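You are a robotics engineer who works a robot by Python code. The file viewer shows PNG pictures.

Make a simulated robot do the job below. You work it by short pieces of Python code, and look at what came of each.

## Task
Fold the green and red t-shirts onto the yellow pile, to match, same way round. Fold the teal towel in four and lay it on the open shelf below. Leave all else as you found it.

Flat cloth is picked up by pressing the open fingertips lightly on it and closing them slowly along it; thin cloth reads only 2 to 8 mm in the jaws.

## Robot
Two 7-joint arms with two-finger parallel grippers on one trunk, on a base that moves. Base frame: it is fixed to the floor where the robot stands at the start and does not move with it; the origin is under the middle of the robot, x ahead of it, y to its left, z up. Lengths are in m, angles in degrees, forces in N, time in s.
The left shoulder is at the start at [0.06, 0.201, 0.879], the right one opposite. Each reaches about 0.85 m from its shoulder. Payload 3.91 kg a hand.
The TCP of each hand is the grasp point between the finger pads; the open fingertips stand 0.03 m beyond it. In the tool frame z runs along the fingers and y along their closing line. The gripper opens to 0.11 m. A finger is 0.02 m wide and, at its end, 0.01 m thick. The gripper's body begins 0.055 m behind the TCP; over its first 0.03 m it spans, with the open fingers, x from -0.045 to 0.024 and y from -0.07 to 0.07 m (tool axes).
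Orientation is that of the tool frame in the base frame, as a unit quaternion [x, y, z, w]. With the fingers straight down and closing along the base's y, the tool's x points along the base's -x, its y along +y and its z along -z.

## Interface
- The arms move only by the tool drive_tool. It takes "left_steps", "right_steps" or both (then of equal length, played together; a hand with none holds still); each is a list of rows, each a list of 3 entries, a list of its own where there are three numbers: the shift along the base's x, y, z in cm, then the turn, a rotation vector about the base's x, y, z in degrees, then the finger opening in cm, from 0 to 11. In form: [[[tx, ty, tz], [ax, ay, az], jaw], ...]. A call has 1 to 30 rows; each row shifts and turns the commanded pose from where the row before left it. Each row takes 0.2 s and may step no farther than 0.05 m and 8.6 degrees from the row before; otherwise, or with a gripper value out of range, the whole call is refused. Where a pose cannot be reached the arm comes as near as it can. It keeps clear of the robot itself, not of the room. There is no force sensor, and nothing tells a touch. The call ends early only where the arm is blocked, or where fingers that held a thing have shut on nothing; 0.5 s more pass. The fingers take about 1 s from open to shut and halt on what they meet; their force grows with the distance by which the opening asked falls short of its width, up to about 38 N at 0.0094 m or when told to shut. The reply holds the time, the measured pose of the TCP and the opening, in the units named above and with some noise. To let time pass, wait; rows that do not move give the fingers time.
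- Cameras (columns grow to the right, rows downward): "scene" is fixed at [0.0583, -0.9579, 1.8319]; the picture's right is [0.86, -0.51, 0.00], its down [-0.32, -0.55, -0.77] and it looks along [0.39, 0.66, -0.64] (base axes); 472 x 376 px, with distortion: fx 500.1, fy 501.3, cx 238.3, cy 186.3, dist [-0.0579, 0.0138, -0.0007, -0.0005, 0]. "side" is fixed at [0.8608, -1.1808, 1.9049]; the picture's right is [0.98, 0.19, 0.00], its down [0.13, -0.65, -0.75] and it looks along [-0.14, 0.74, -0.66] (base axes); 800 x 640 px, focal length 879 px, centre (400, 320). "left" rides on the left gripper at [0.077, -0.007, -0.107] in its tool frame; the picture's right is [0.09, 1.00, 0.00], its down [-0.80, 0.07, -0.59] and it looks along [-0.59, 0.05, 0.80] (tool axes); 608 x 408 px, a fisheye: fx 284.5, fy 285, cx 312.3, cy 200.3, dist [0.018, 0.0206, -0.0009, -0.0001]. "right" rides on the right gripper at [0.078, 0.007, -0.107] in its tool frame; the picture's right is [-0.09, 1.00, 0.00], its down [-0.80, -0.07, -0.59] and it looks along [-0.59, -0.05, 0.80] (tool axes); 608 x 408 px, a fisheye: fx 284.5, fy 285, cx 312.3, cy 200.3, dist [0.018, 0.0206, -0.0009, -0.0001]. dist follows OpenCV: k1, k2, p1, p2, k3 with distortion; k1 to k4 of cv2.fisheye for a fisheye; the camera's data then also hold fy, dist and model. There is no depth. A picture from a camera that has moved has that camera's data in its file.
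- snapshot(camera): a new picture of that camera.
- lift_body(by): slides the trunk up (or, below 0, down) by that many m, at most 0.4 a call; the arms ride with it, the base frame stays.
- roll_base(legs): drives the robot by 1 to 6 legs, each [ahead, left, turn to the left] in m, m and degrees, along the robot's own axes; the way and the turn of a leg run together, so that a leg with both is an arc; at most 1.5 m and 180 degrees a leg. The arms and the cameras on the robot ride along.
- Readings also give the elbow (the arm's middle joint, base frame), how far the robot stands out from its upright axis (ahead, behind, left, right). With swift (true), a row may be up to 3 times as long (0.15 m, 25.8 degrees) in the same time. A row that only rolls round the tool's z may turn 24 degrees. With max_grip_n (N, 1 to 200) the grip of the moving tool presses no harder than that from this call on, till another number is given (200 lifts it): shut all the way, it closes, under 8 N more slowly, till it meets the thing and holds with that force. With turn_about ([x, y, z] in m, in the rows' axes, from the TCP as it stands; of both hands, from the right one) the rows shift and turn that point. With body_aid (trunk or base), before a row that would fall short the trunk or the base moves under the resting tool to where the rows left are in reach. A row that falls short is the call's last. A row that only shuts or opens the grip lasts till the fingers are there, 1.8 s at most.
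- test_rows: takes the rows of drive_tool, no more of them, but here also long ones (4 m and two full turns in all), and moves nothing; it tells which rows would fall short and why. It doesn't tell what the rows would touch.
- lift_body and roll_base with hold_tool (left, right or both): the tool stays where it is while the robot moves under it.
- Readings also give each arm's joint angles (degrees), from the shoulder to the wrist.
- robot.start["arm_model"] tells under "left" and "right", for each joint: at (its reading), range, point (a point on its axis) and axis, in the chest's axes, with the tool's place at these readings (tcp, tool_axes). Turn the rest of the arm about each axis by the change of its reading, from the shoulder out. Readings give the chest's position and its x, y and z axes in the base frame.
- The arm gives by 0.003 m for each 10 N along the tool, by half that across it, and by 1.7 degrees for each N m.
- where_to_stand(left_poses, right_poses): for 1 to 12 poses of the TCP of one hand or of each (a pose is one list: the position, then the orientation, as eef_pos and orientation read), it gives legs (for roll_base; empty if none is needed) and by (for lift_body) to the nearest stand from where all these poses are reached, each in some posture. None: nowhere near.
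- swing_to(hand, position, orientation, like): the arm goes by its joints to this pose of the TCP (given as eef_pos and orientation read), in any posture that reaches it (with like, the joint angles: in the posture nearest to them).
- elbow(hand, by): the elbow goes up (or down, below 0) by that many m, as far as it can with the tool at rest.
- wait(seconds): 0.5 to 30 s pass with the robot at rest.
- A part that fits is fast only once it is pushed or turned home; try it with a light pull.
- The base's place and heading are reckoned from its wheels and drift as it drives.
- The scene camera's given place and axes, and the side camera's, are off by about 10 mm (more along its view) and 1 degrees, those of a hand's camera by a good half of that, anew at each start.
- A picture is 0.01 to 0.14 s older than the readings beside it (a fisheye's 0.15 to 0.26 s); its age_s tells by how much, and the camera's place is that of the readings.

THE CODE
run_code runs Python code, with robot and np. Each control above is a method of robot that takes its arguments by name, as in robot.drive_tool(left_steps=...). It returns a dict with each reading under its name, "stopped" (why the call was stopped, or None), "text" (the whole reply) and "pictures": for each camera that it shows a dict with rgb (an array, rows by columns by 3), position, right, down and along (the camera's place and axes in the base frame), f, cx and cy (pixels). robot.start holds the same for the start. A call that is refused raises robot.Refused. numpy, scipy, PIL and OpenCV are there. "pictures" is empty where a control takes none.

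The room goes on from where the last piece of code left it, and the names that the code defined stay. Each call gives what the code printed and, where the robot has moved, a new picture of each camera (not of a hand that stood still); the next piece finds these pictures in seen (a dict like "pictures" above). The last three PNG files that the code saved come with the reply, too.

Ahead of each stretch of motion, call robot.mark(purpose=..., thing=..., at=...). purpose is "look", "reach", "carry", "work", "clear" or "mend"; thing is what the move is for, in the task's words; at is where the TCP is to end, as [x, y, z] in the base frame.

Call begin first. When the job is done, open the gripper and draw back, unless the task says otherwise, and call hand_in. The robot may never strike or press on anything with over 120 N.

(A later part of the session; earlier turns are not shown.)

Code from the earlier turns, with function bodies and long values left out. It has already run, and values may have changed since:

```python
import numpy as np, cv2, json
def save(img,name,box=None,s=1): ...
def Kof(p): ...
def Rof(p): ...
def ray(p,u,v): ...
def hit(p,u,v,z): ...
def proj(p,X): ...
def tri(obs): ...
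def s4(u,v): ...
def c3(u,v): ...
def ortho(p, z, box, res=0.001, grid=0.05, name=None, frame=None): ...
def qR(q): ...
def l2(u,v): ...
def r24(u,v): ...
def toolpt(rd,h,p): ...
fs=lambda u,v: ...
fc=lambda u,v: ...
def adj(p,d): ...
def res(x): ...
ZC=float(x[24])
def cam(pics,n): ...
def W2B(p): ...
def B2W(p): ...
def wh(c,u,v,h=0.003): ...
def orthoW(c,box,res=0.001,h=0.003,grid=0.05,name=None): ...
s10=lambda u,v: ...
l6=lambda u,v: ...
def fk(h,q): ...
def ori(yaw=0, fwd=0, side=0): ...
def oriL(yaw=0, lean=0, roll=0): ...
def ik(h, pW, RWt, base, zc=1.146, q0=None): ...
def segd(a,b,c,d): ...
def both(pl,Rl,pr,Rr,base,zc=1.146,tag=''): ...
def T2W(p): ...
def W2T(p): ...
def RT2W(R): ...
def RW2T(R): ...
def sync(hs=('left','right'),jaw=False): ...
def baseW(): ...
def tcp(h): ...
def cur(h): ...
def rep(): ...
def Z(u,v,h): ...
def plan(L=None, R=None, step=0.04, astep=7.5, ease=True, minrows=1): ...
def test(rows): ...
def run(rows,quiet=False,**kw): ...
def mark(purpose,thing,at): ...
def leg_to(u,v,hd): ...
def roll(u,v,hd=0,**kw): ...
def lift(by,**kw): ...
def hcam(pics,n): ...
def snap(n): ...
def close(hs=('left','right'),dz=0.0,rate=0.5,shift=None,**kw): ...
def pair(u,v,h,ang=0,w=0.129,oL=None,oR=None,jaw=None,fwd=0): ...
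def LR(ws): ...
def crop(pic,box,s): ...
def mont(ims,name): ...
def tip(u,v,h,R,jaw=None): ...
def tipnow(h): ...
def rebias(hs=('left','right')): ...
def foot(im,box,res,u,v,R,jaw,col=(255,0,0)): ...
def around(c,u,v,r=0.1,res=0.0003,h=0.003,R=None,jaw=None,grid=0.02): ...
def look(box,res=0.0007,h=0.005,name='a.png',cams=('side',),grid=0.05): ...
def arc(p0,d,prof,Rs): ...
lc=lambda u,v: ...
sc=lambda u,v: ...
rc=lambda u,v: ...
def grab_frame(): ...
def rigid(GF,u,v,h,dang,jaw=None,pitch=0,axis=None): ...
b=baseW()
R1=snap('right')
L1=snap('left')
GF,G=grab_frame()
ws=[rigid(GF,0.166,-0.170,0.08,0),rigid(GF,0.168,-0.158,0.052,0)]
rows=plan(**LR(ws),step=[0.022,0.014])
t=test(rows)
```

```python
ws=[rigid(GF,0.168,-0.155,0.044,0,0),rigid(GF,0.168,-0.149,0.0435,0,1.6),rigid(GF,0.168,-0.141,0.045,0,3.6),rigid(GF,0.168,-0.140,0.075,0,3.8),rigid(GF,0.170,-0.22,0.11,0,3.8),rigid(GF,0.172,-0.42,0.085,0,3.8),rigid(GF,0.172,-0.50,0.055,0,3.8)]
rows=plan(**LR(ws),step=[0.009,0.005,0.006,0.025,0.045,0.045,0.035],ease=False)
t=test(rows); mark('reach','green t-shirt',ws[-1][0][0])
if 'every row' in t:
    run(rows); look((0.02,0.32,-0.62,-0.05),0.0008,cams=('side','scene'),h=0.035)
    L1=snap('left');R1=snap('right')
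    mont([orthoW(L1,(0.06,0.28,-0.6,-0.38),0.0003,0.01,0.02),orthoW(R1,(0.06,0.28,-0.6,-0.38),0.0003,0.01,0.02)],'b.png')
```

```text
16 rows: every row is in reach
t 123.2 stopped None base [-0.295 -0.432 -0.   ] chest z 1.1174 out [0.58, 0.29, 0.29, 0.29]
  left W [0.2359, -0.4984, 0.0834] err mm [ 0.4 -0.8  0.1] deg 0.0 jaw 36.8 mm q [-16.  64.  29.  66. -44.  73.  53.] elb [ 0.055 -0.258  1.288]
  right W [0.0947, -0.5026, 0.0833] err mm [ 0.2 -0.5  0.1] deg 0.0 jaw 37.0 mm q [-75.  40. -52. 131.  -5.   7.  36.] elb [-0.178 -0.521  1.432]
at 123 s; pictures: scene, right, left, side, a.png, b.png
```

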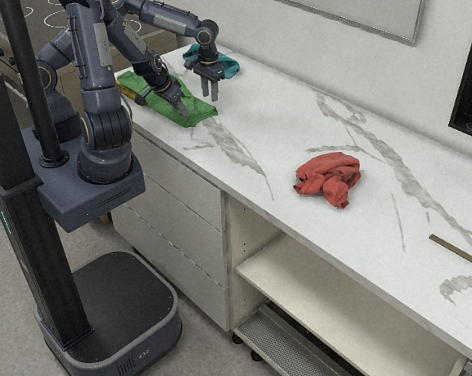

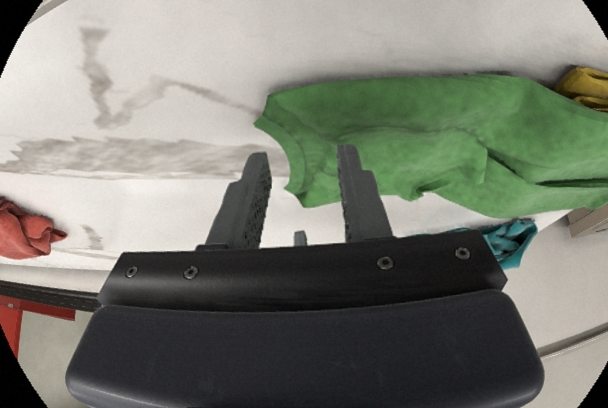

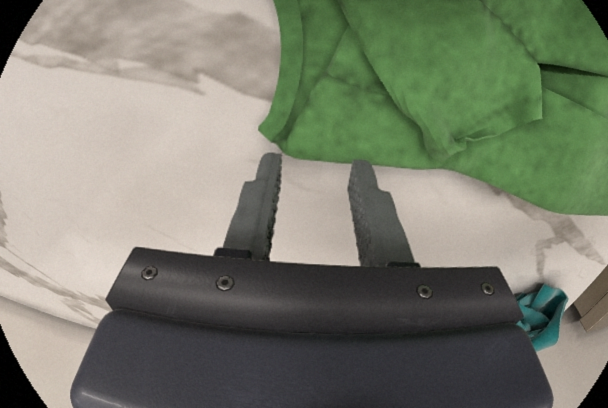

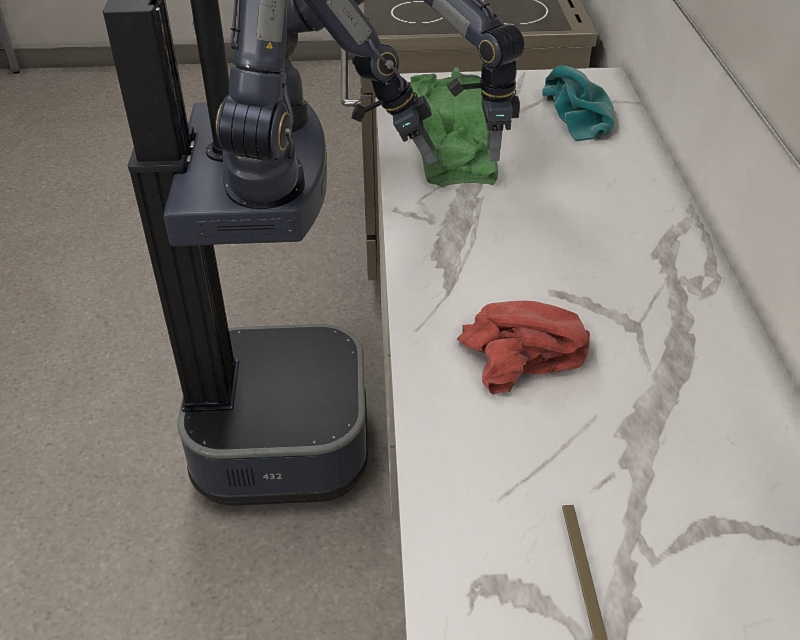

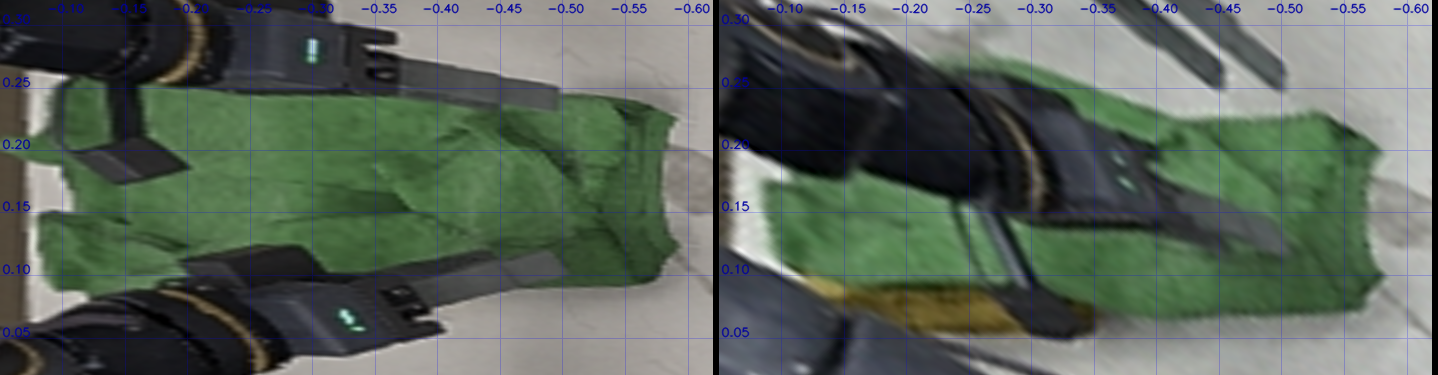

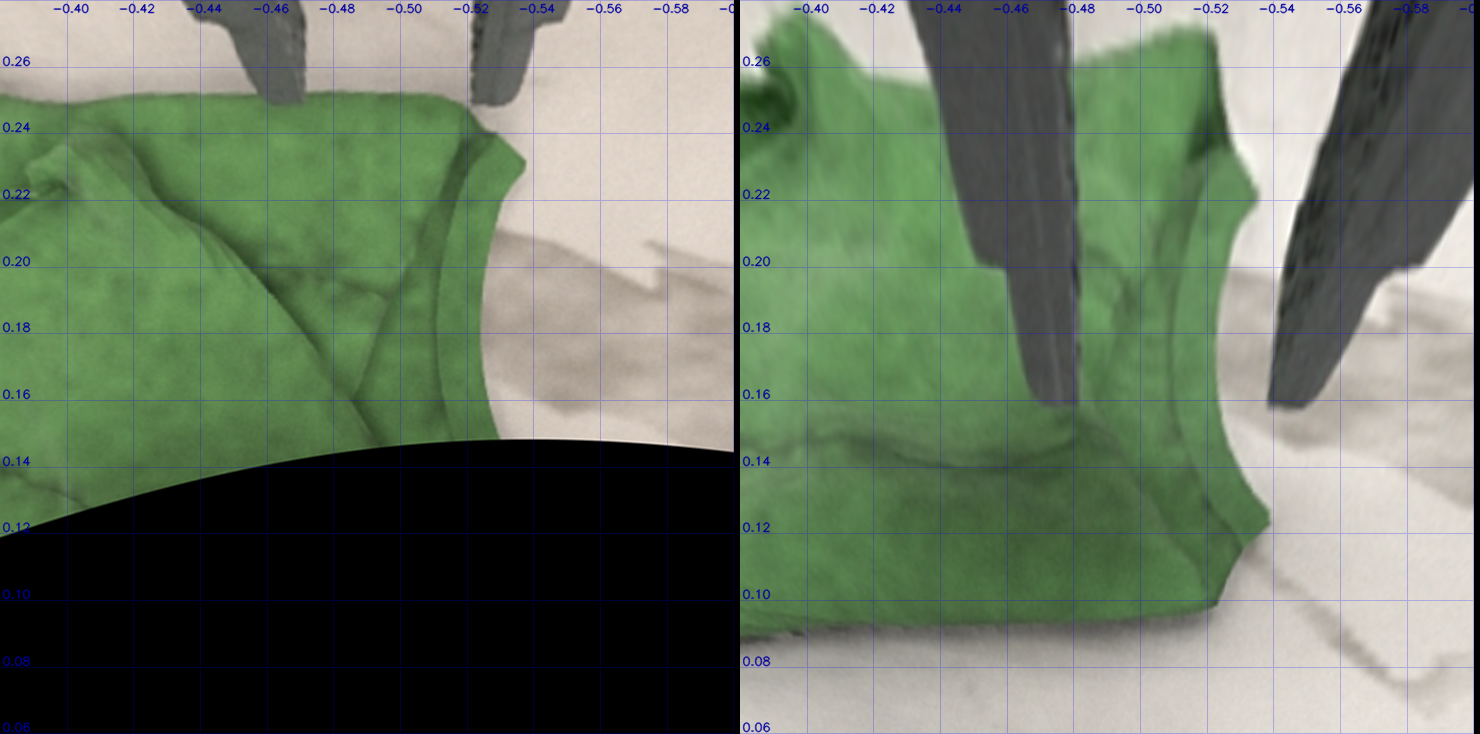

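```python
oLs=oriL(0,0); oRs=oriL(0,28)
pLs=np.array([0.232,-0.495]); pRs=np.array([0.118,-0.495])
rows=plan(L=[tip(*pLs,0.022,oLs,3.4),tip(*pLs,0.010,oLs),tip(*pLs,0.0028,oLs)],R=[tip(*pRs,0.026,oRs,3.4),tip(*pRs,0.015,oRs),tip(*pRs,0.007,oRs)],step=[0.025,0.013,0.005])
t=test(rows); mark('reach','green t-shirt',Z(*pLs,0.035))
if 'every row' in t:
    run(rows)
    close(shift={'left':[0,0.013,0],'right':[0,0.013,0]},rate=0.5)
    print(tipnow('left'),tipnow('right'))
```

```text
5 rows: every row is in reach
t 124.4 stopped None base [-0.295 -0.432 -0.   ] chest z 1.1177 out [0.58, 0.29, 0.29, 0.29]
  left W [0.2324, -0.4958, 0.0362] err mm [ 0.4 -0.8  3.4] deg 0.3 jaw 33.8 mm q [-15.  66.  26.  69. -46.  67.  54.] elb [ 0.064 -0.26   1.272]
  right W [0.1038, -0.4957, 0.0357] err mm [-0.1 -0.7  2.2] deg 0.5 jaw 33.9 mm q [-66.  49. -44. 130.  -4.  -3.  36.] elb [-0.131 -0.49   1.406]
t 126.4 stopped None base [-0.295 -0.432 -0.   ] chest z 1.1174 out [0.58, 0.29, 0.29, 0.29]
  left W [0.2328, -0.484, 0.0359] err mm [ 0.8 -2.   3.1] deg 0.3 jaw 3.2 mm q [-14.  65.  26.  71. -46.  66.  54.] elb [ 0.063 -0.251  1.276]
  right W [0.1043, -0.483, 0.0358] err mm [ 0.4 -1.   2.3] deg 0.4 jaw 2.4 mm q [-68.  51. -44. 128.  -2.  -1.  37.] elb [-0.139 -0.479  1.402]
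[ 0.233 -0.484  0.006] [ 0.119 -0.483  0.009]
at 127 s; pictures: scene, right, left, side
```

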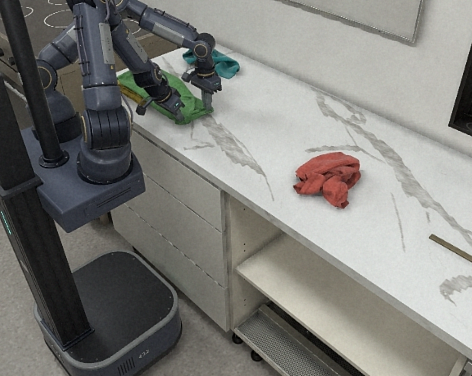

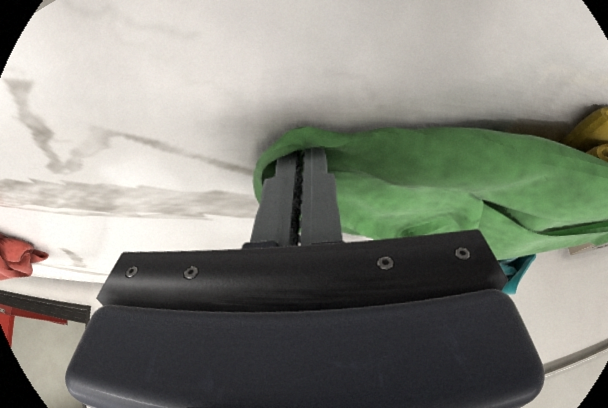

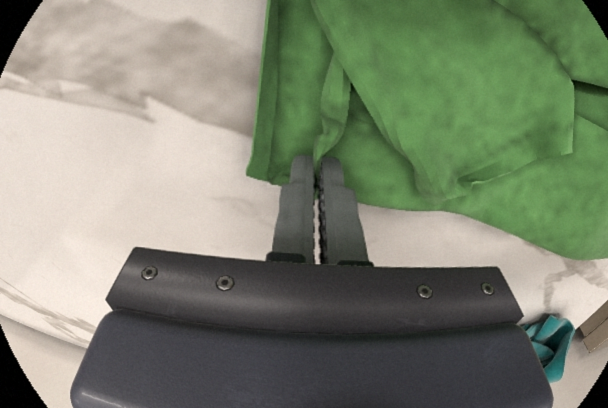

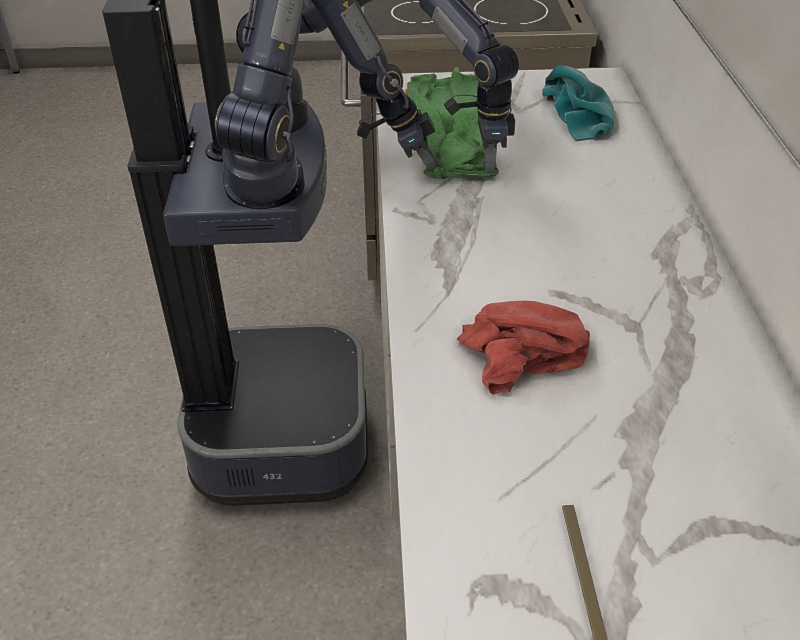

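```python
GF,G=grab_frame(); print(G,GF['left'][0])
ax=(-1,0,0)
ws=[rigid(GF,0.175,-0.472,0.04,0),rigid(GF,0.174,-0.44,0.115,0,pitch=3,axis=ax),rigid(GF,0.172,-0.375,0.172,0,pitch=7,axis=ax),rigid(GF,0.17,-0.31,0.186,0,pitch=11,axis=ax)]
ws2=[rigid(GF,0.168,-0.235,0.165,0,pitch=17,axis=ax),rigid(GF,0.167,-0.18,0.112,0,pitch=22,axis=ax),rigid(GF,0.166,-0.158,0.068,0,pitch=25,axis=ax)]
print(ws2[-1][0][1][:,2])
t=test(plan(**LR(ws+ws2),step=0.028))
rows=plan(**LR(ws),step=0.028)
mark('work','green t-shirt',ws2[-1][0][0])
run(rows)
mont([crop(snap('side'),(380,0,540,170),5),crop(snap('scene'),(100,30,230,150),6)],'a.png')
```

```text
[ 0.175 -0.482  0.005] [ 0.057  0.    -0.002]
[-0.    -0.423 -0.906]
19 rows: every row is in reach
t 130.1 stopped None base [-0.295 -0.432 -0.   ] chest z 1.1177 out [0.57, 0.29, 0.41, 0.29]
  left W [0.2278, -0.3043, 0.2137] err mm [ 0.8 -0.1  0.3] deg 0.4 jaw 3.0 mm q [ 10.  36.  37.  78. -30.  77.  30.] elb [-0.039 -0.104  1.362]
  right W [0.0987, -0.3059, 0.2145] err mm [-0.2 -0.9  0.4] deg 0.3 jaw 2.2 mm q [-89.  52. -47.  88.  -6.  57.  49.] elb [-0.231 -0.456  1.406]
at 130 s; pictures: scene, right, left, side, a.png
```

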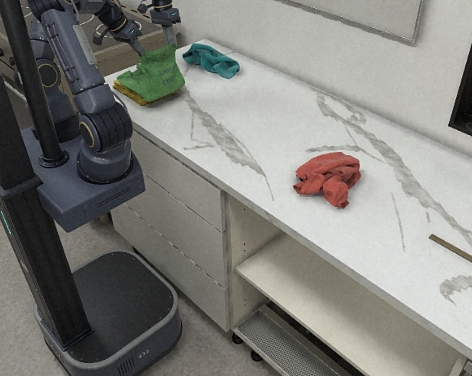

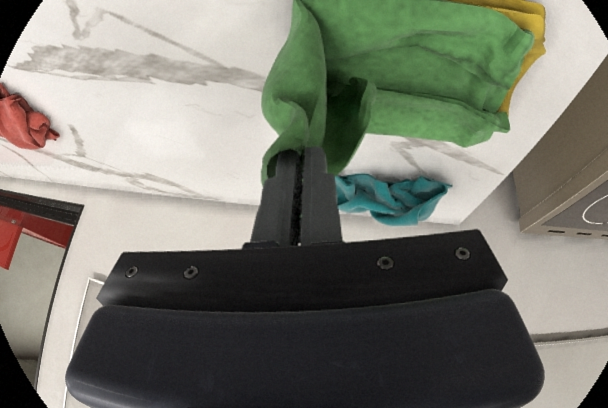

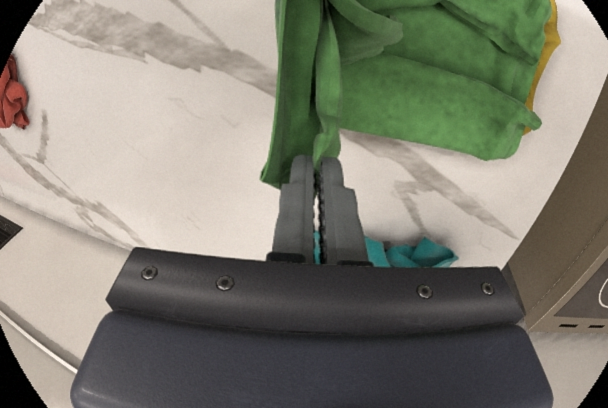

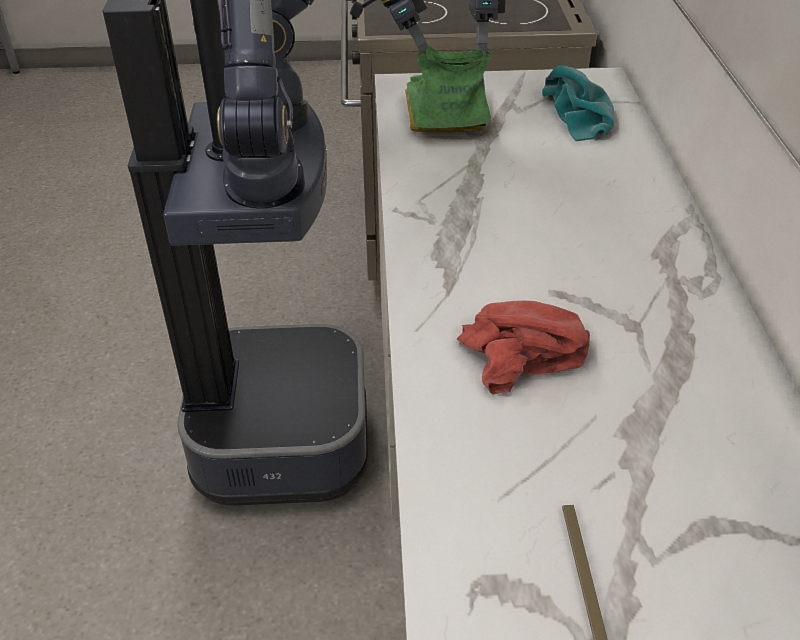

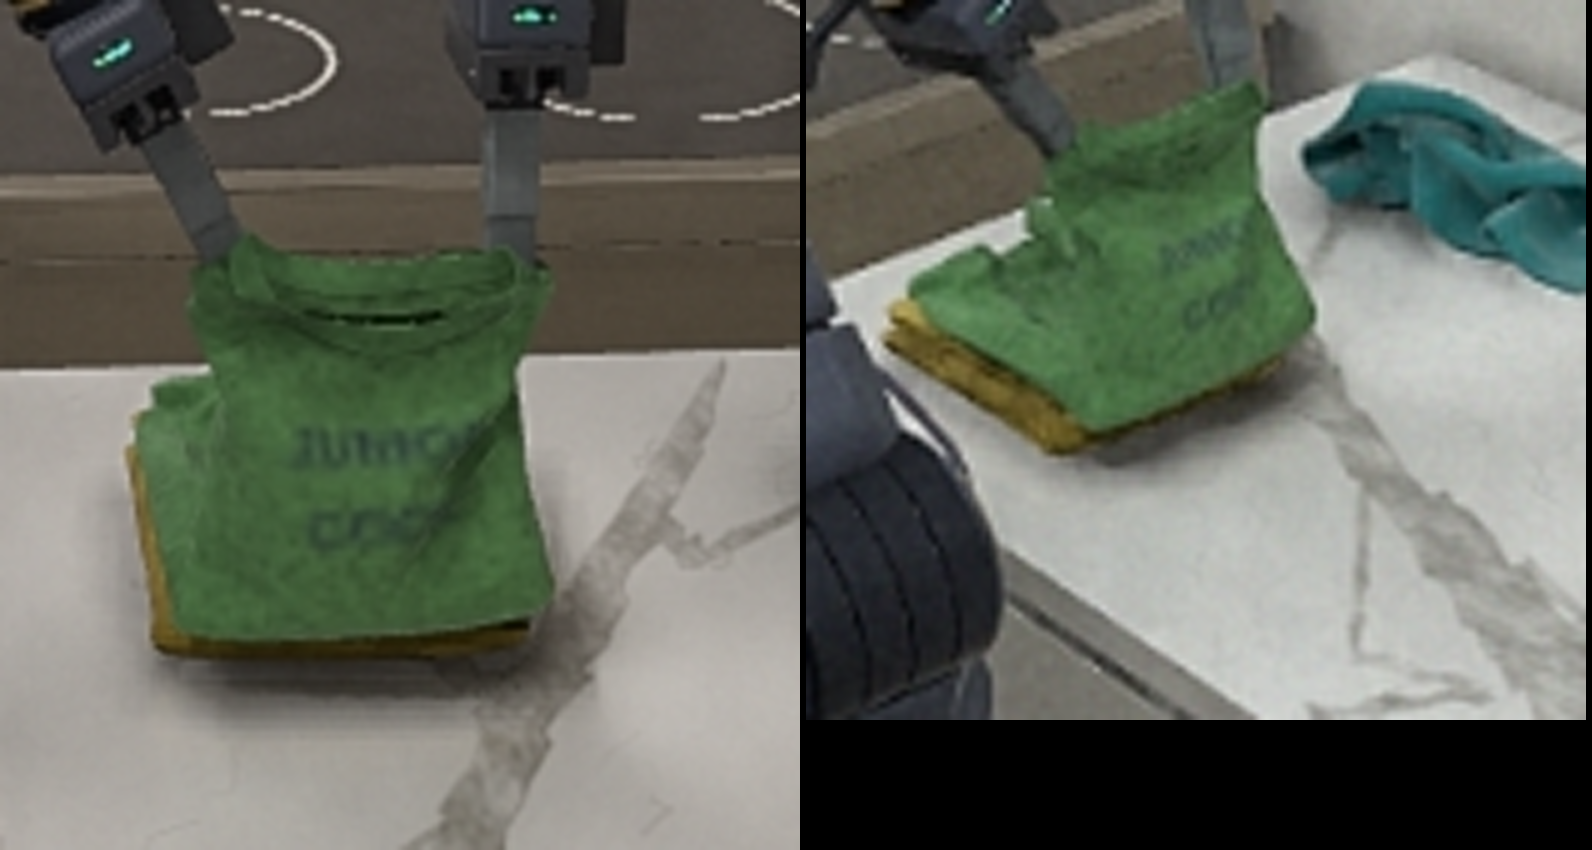

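```python
ws2=[rigid(GF,0.178,-0.235,0.165,0,pitch=19,axis=ax),rigid(GF,0.176,-0.18,0.112,0,pitch=28,axis=ax),rigid(GF,0.167,-0.160,0.066,0,pitch=34,axis=ax)]
rows=plan(**LR(ws2),step=0.03)
t=test(rows)
if 'every row' in t:
    run(rows)
    mont([crop(snap('side'),(380,20,540,150),5),crop(snap('scene'),(100,40,210,125),7)],'a.png')
    look((0.02,0.32,-0.4,-0.02),0.0006,cams=('side','left','right'),h=0.055,name='b.png')
```

```text
9 rows: every row is in reach
t 132.5 stopped None base [-0.295 -0.432 -0.   ] chest z 1.1181 out [0.56, 0.29, 0.52, 0.29]
  left W [0.2249, -0.1441, 0.0893] err mm [ 0.9 -0.9  0.5] deg 0.1 jaw 3.0 mm q [ 46.  46.  44.  79. -17.  68.  -5.] elb [-0.065  0.014  1.279]
  right W [0.0964, -0.146, 0.0899] err mm [ 0.5 -0.8 -0.2] deg 0.1 jaw 2.1 mm q [-76.  96. -40.  27.  -7.  95.  53.] elb [-0.155 -0.315  1.198]
at 133 s; pictures: scene, right, left, side, a.png, b.png
```

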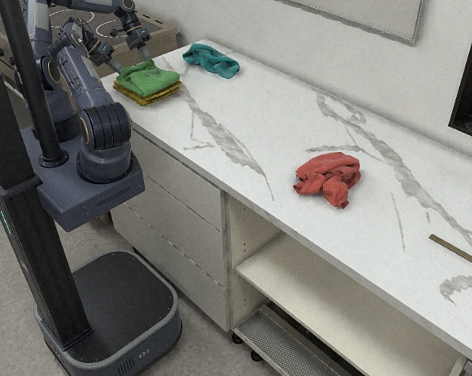

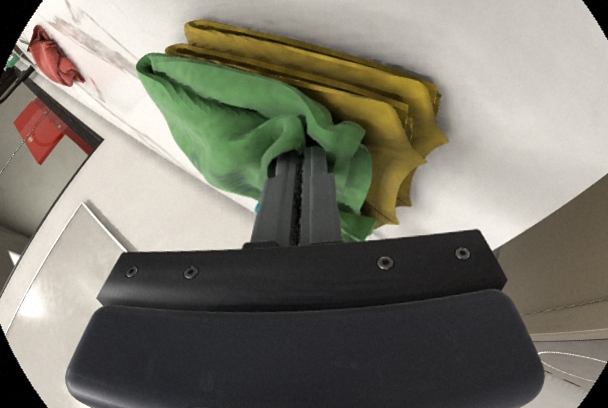

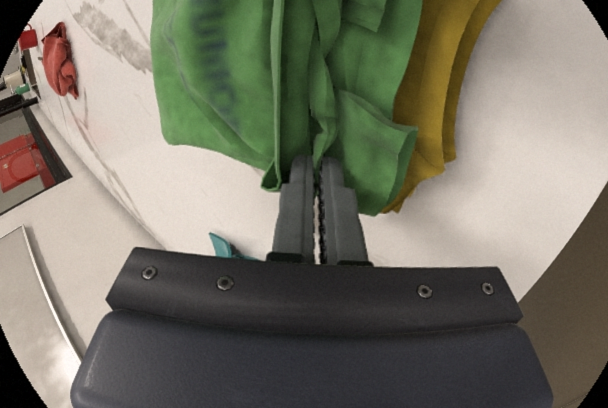

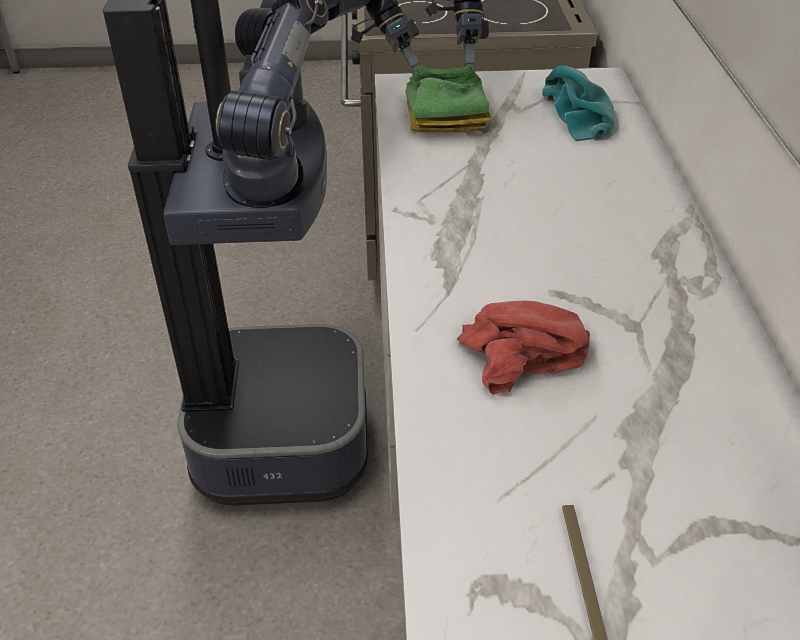

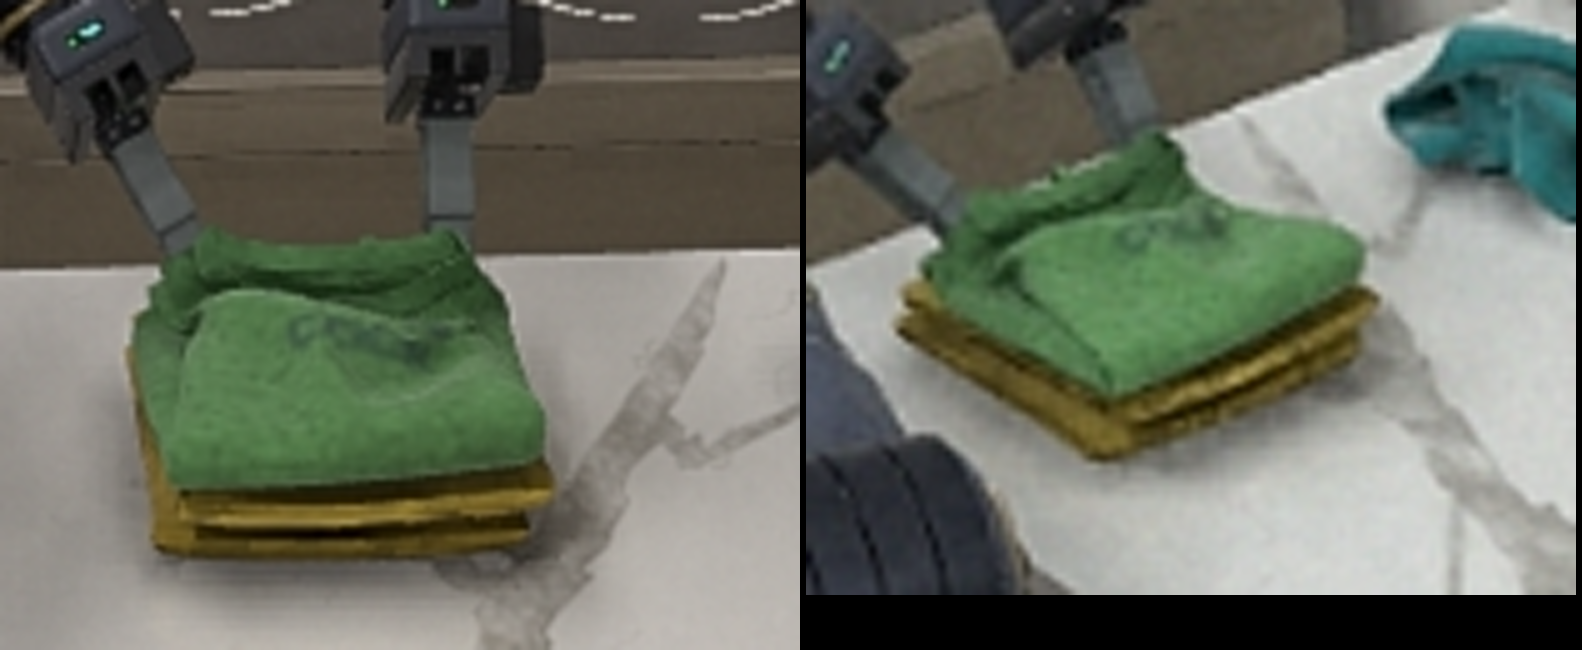

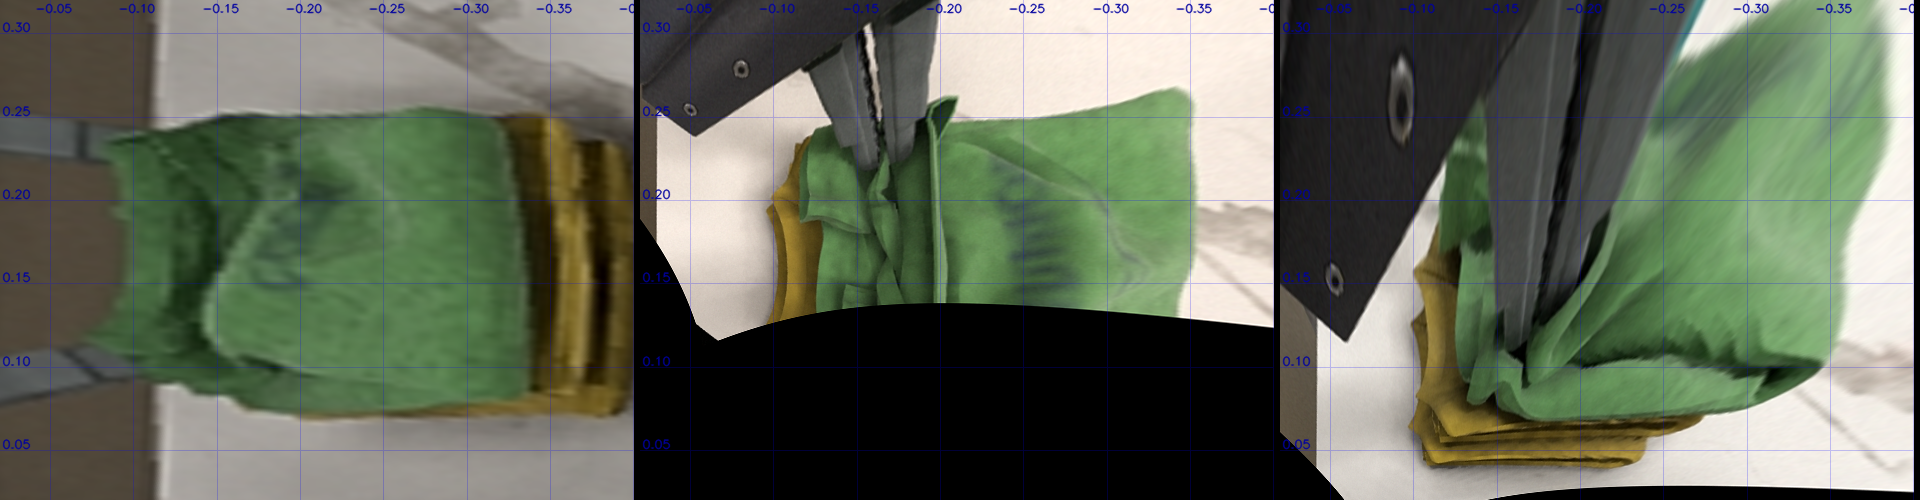

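```python
ws2=[rigid(GF,0.165,-0.150,0.068,0,pitch=31,axis=ax),rigid(GF,0.163,-0.138,0.066,0,pitch=28,axis=ax)]
rows=plan(**LR(ws2),step=0.008,ease=False)
t=test(rows)
if 'every row' in t:
    run(rows)
    mont([crop(snap('side'),(380,20,540,150),5),crop(snap('scene'),(100,40,210,125),7)],'a.png')
    mont([crop(snap('right'),(110,0,460,260),2.5),crop(snap('left'),(130,0,500,260),2.5)],'b.png')
```

```text
3 rows: every row is in reach
t 134.1 stopped None base [-0.295 -0.432 -0.   ] chest z 1.118 out [0.56, 0.29, 0.52, 0.29]
  left W [0.2213, -0.1246, 0.0907] err mm [ 1.3 -0.7  0.3] deg 0.2 jaw 3.0 mm q [ 45.  43.  41.  80. -21.  68.  -4.] elb [-0.07   0.007  1.293]
  right W [0.092, -0.1266, 0.0922] err mm [ 0.1 -1.   0.7] deg 0.2 jaw 2.1 mm q [-76.  95. -39.  26.  -5.  92.  56.] elb [-0.154 -0.315  1.201]
at 136 s; pictures: scene, right, left, side, a.png, b.png
```

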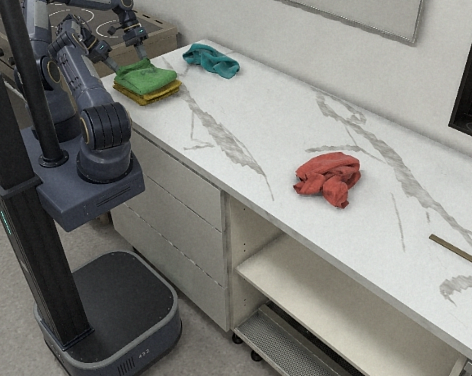

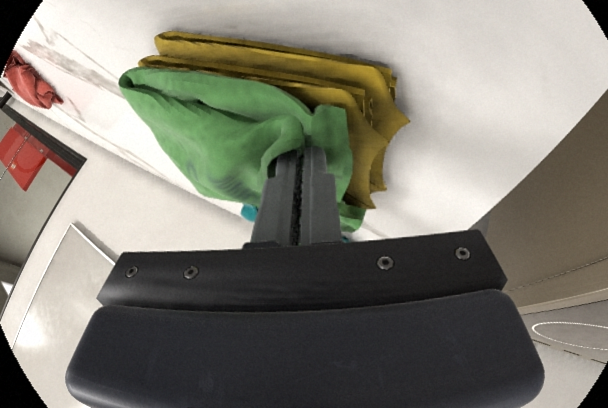

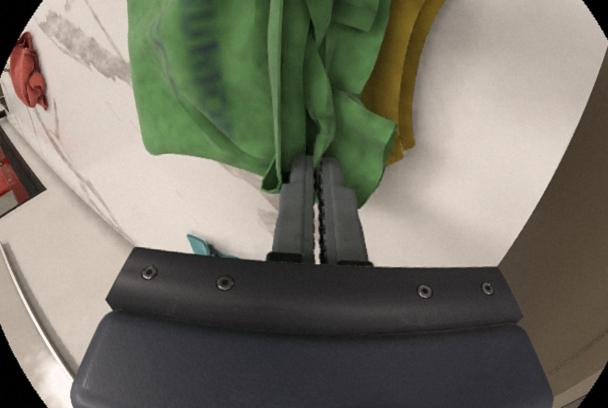

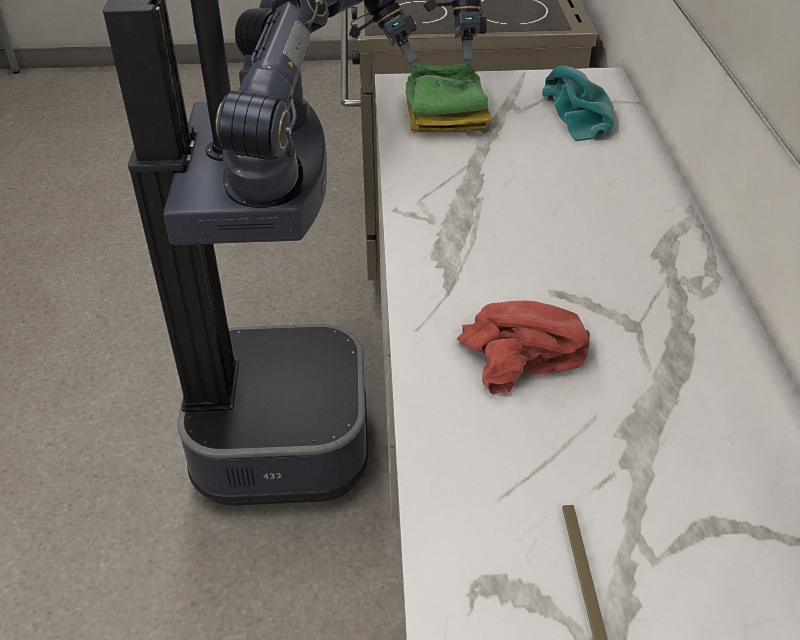

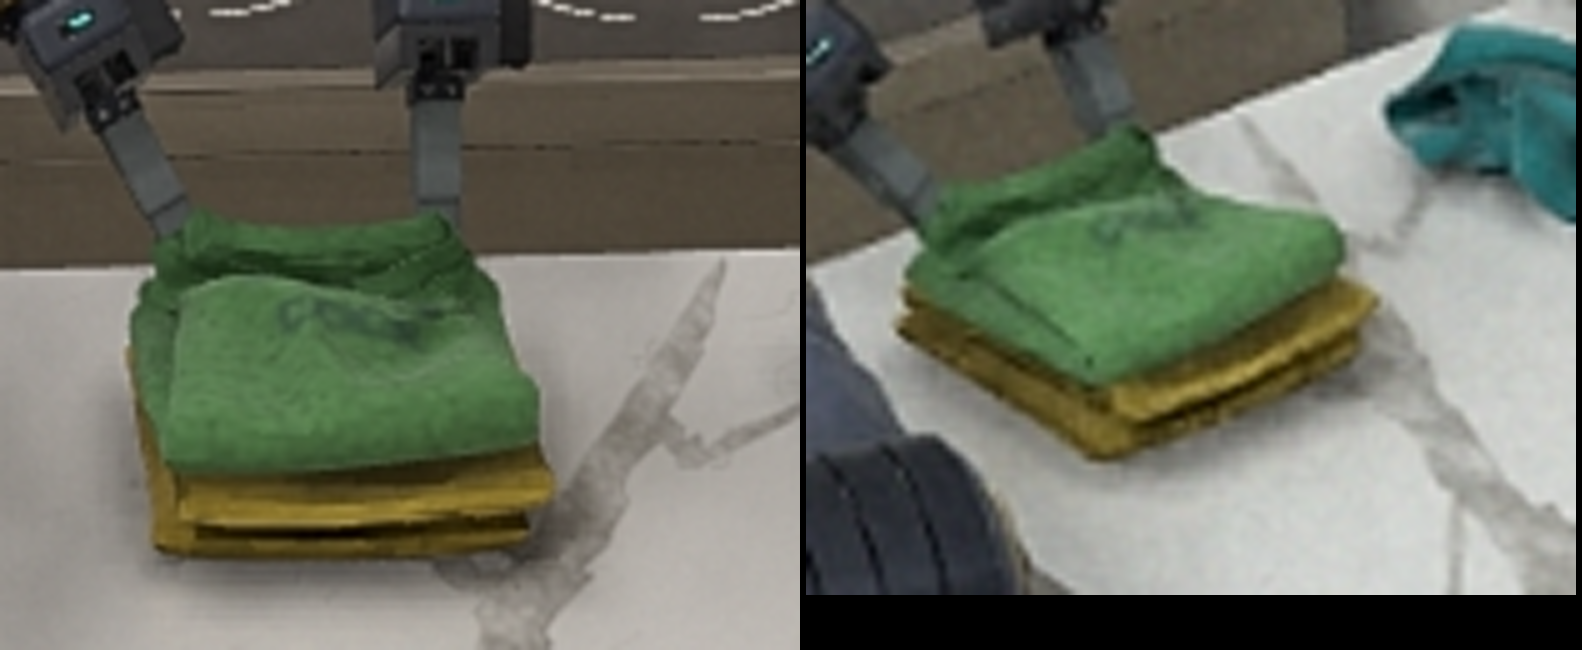

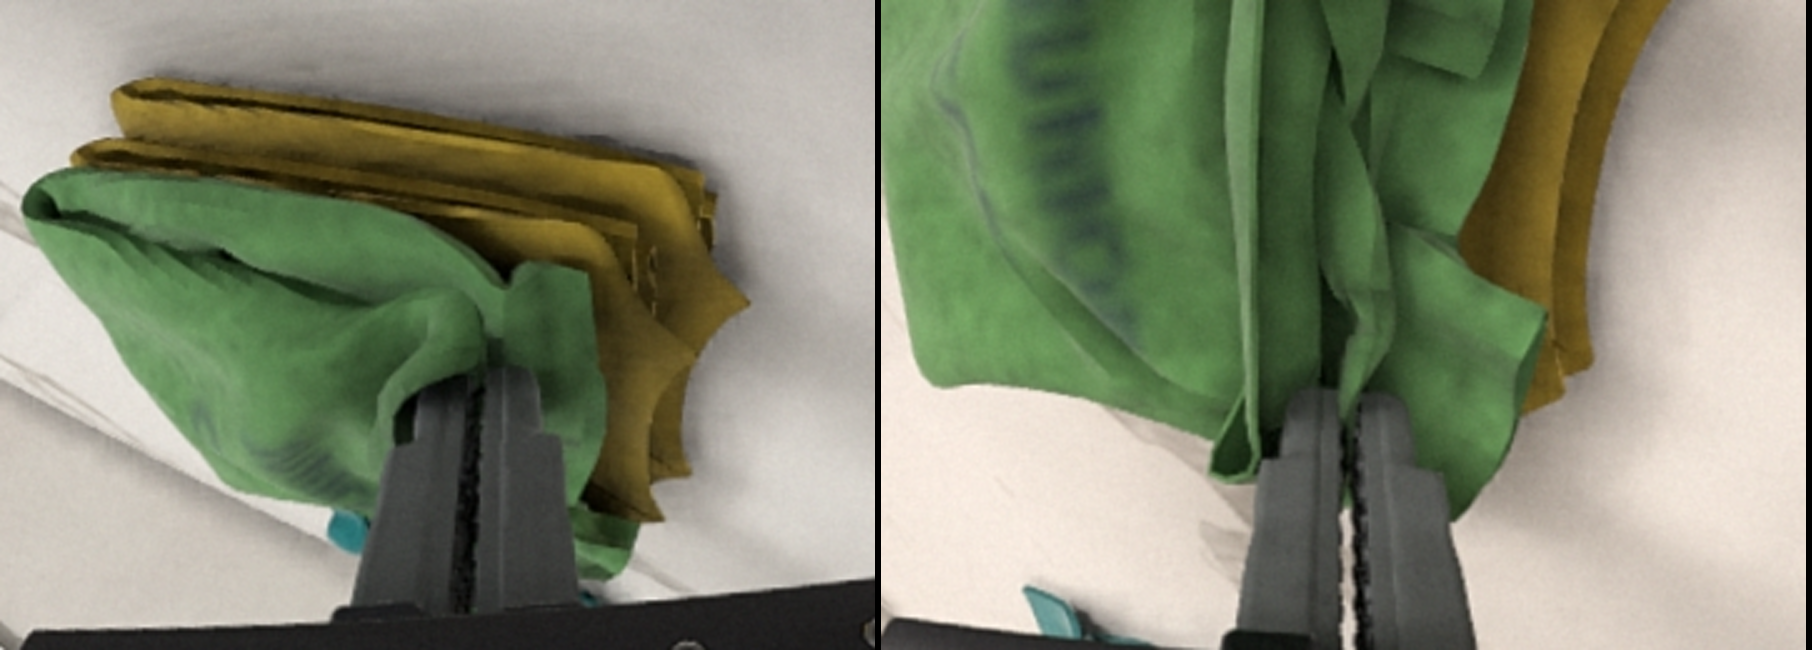

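```python
S1=snap('side');C1=snap('scene');L1=snap('left');R1=snap('right')
sc=lambda u,v:(380+u/5,20+v/5); cc=lambda u,v:(100+(u-806)/7,40+v/7); rc=lambda u,v:(110+u/2.5,v/2.5); lc=lambda u,v:(130+(u-881)/2.5,v/2.5)
for nm,o in [('C of COOK',[(S1,*sc(288,315)),(C1,*cc(1102,232))]),('K',[(S1,*sc(412,325)),(C1,*cc(1190,215))]),('crease near',[(S1,*sc(170,462)),(C1,*cc(1100,385)),(R1,*rc(25,200))]),('crease far',[(S1,*sc(537,400)),(C1,*cc(1343,240)),(L1,*lc(930,382))]),
  ('yellow near',[(S1,*sc(186,522)),(C1,*cc(1120,412)),(R1,*rc(72,158))]),('hump',[(S1,*sc(215,280)),(C1,*cc(1025,232))])]:
    X,e_=tri(o); print(nm,B2W(X)-[0,0,ZC],e_)
```

```text
C of COOK [ 0.142 -0.236  0.087] [0.0005, 0.0005]
K [ 0.2   -0.231  0.076] [0.001, 0.001]
crease near [ 0.084 -0.312  0.055] [0.0011, 0.0044, 0.0055]
crease far [ 0.251 -0.296  0.069] [0.0023, 0.0034, 0.0022]
yellow near [ 0.091 -0.317  0.032] [0.0046, 0.0032, 0.0027]
hump [ 0.11  -0.213  0.092] [0.0012, 0.0012]
at 136 s; pictures: none, as the robot has not moved
```

```python
ws2=[rigid(GF,0.163,-0.133,0.068,0,0.9,pitch=27,axis=ax),rigid(GF,0.163,-0.127,0.070,0,1.8,pitch=25,axis=ax),rigid(GF,0.163,-0.10,0.076,0,1.8,pitch=18,axis=ax),rigid(GF,0.163,-0.07,0.095,0,1.8,pitch=8,axis=ax),rigid(GF,0.163,-0.075,0.14,0,3,pitch=0,axis=ax),rigid(GF,0.163,-0.15,0.17,0,5,pitch=-3,axis=ax)]
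rows=plan(**LR(ws2),step=[0.005,0.006,0.015,0.02,0.035,0.04],ease=False)
t=test(rows); mark('clear','green t-shirt',ws2[-1][0][0])
if 'every row' in t:
    run(rows)
    mont([crop(snap('side'),(380,20,540,150),5),crop(snap('scene'),(100,40,210,125),7)],'a.png')
    look((0.02,0.32,-0.4,-0.02),0.0006,cams=('side','left','right'),h=0.065,name='b.png')
```

```text
9 rows: right hand would fall short: row 8 (row 8: the arm would meet the other arm; short by 0.026 m and 1.0 degrees; another posture of the arm reaches the last pose; with body_aid the robot looks for a place from which the rows are in reach)
at 136 s; pictures: scene, side
```

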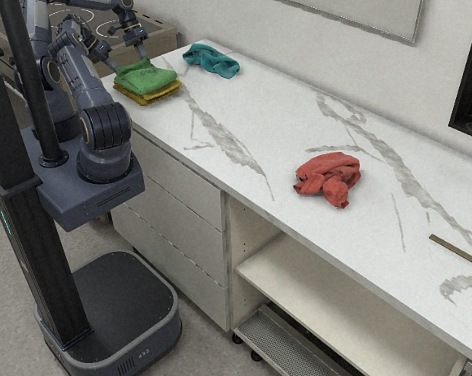

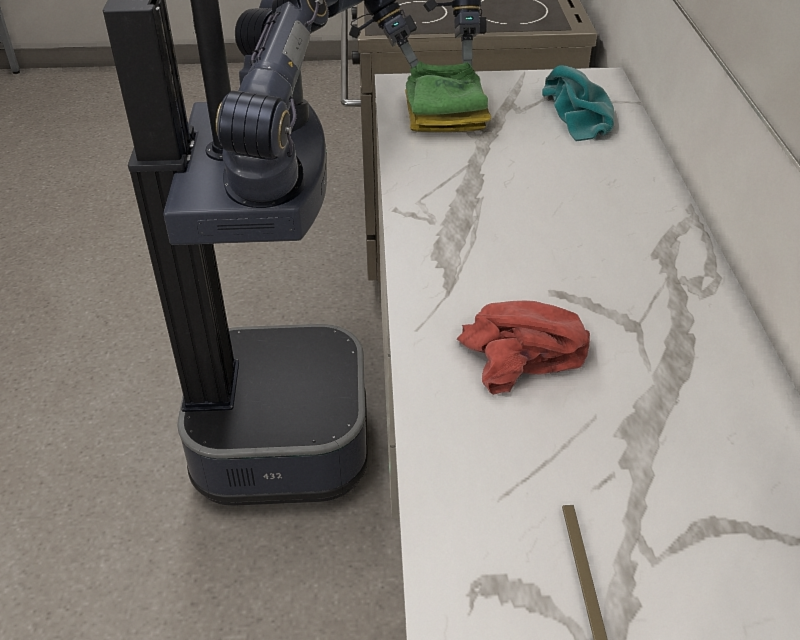

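```python
ws2=[rigid(GF,0.163,-0.133,0.068,0,0.9,pitch=27,axis=ax),rigid(GF,0.163,-0.127,0.070,0,1.8,pitch=25,axis=ax),rigid(GF,0.163,-0.10,0.076,0,1.8,pitch=18,axis=ax),rigid(GF,0.163,-0.075,0.095,0,1.8,pitch=10,axis=ax),
 [tip(0.24,-0.075,0.135,oriL(0,3,-8),2.5),tip(0.095,-0.10,0.135,oriL(0,28,-2),2.5)],[tip(0.26,-0.12,0.16,oriL(0,5,-5),4),tip(0.10,-0.22,0.15,oriL(0,22,0),4)]]
rows=plan(**LR(ws2),step=[0.005,0.006,0.015,0.02,0.035,0.04],ease=False)
t=test(rows); mark('clear','green t-shirt',ws2[-1][0][0])
if 'every row' in t:
    run(rows)
    mont([crop(snap('side'),(380,20,540,150),5),crop(snap('scene'),(100,40,210,125),7)],'a.png')
    look((0.02,0.32,-0.4,-0.02),0.0006,cams=('side','left','right'),h=0.065,name='b.png')
```

```text
10 rows: every row is in reach
t 139.4 stopped None base [-0.295 -0.432 -0.   ] chest z 1.1184 out [0.59, 0.29, 0.46, 0.29]
  left W [0.2585, -0.1189, 0.1898] err mm [ 1.1 -1.5 -0. ] deg 0.3 jaw 40.2 mm q [ 28.  35.  36.  73. -36.  76.   8.] elb [-0.066 -0.05   1.349]
  right W [0.0887, -0.2211, 0.1781] err mm [-0.  -1.1  0.2] deg 0.3 jaw 40.2 mm q [-82.  57. -37.  79.   1.  55.  54.] elb [-0.197 -0.431  1.387]
at 139 s; pictures: scene, right, left, side, a.png, b.png
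```

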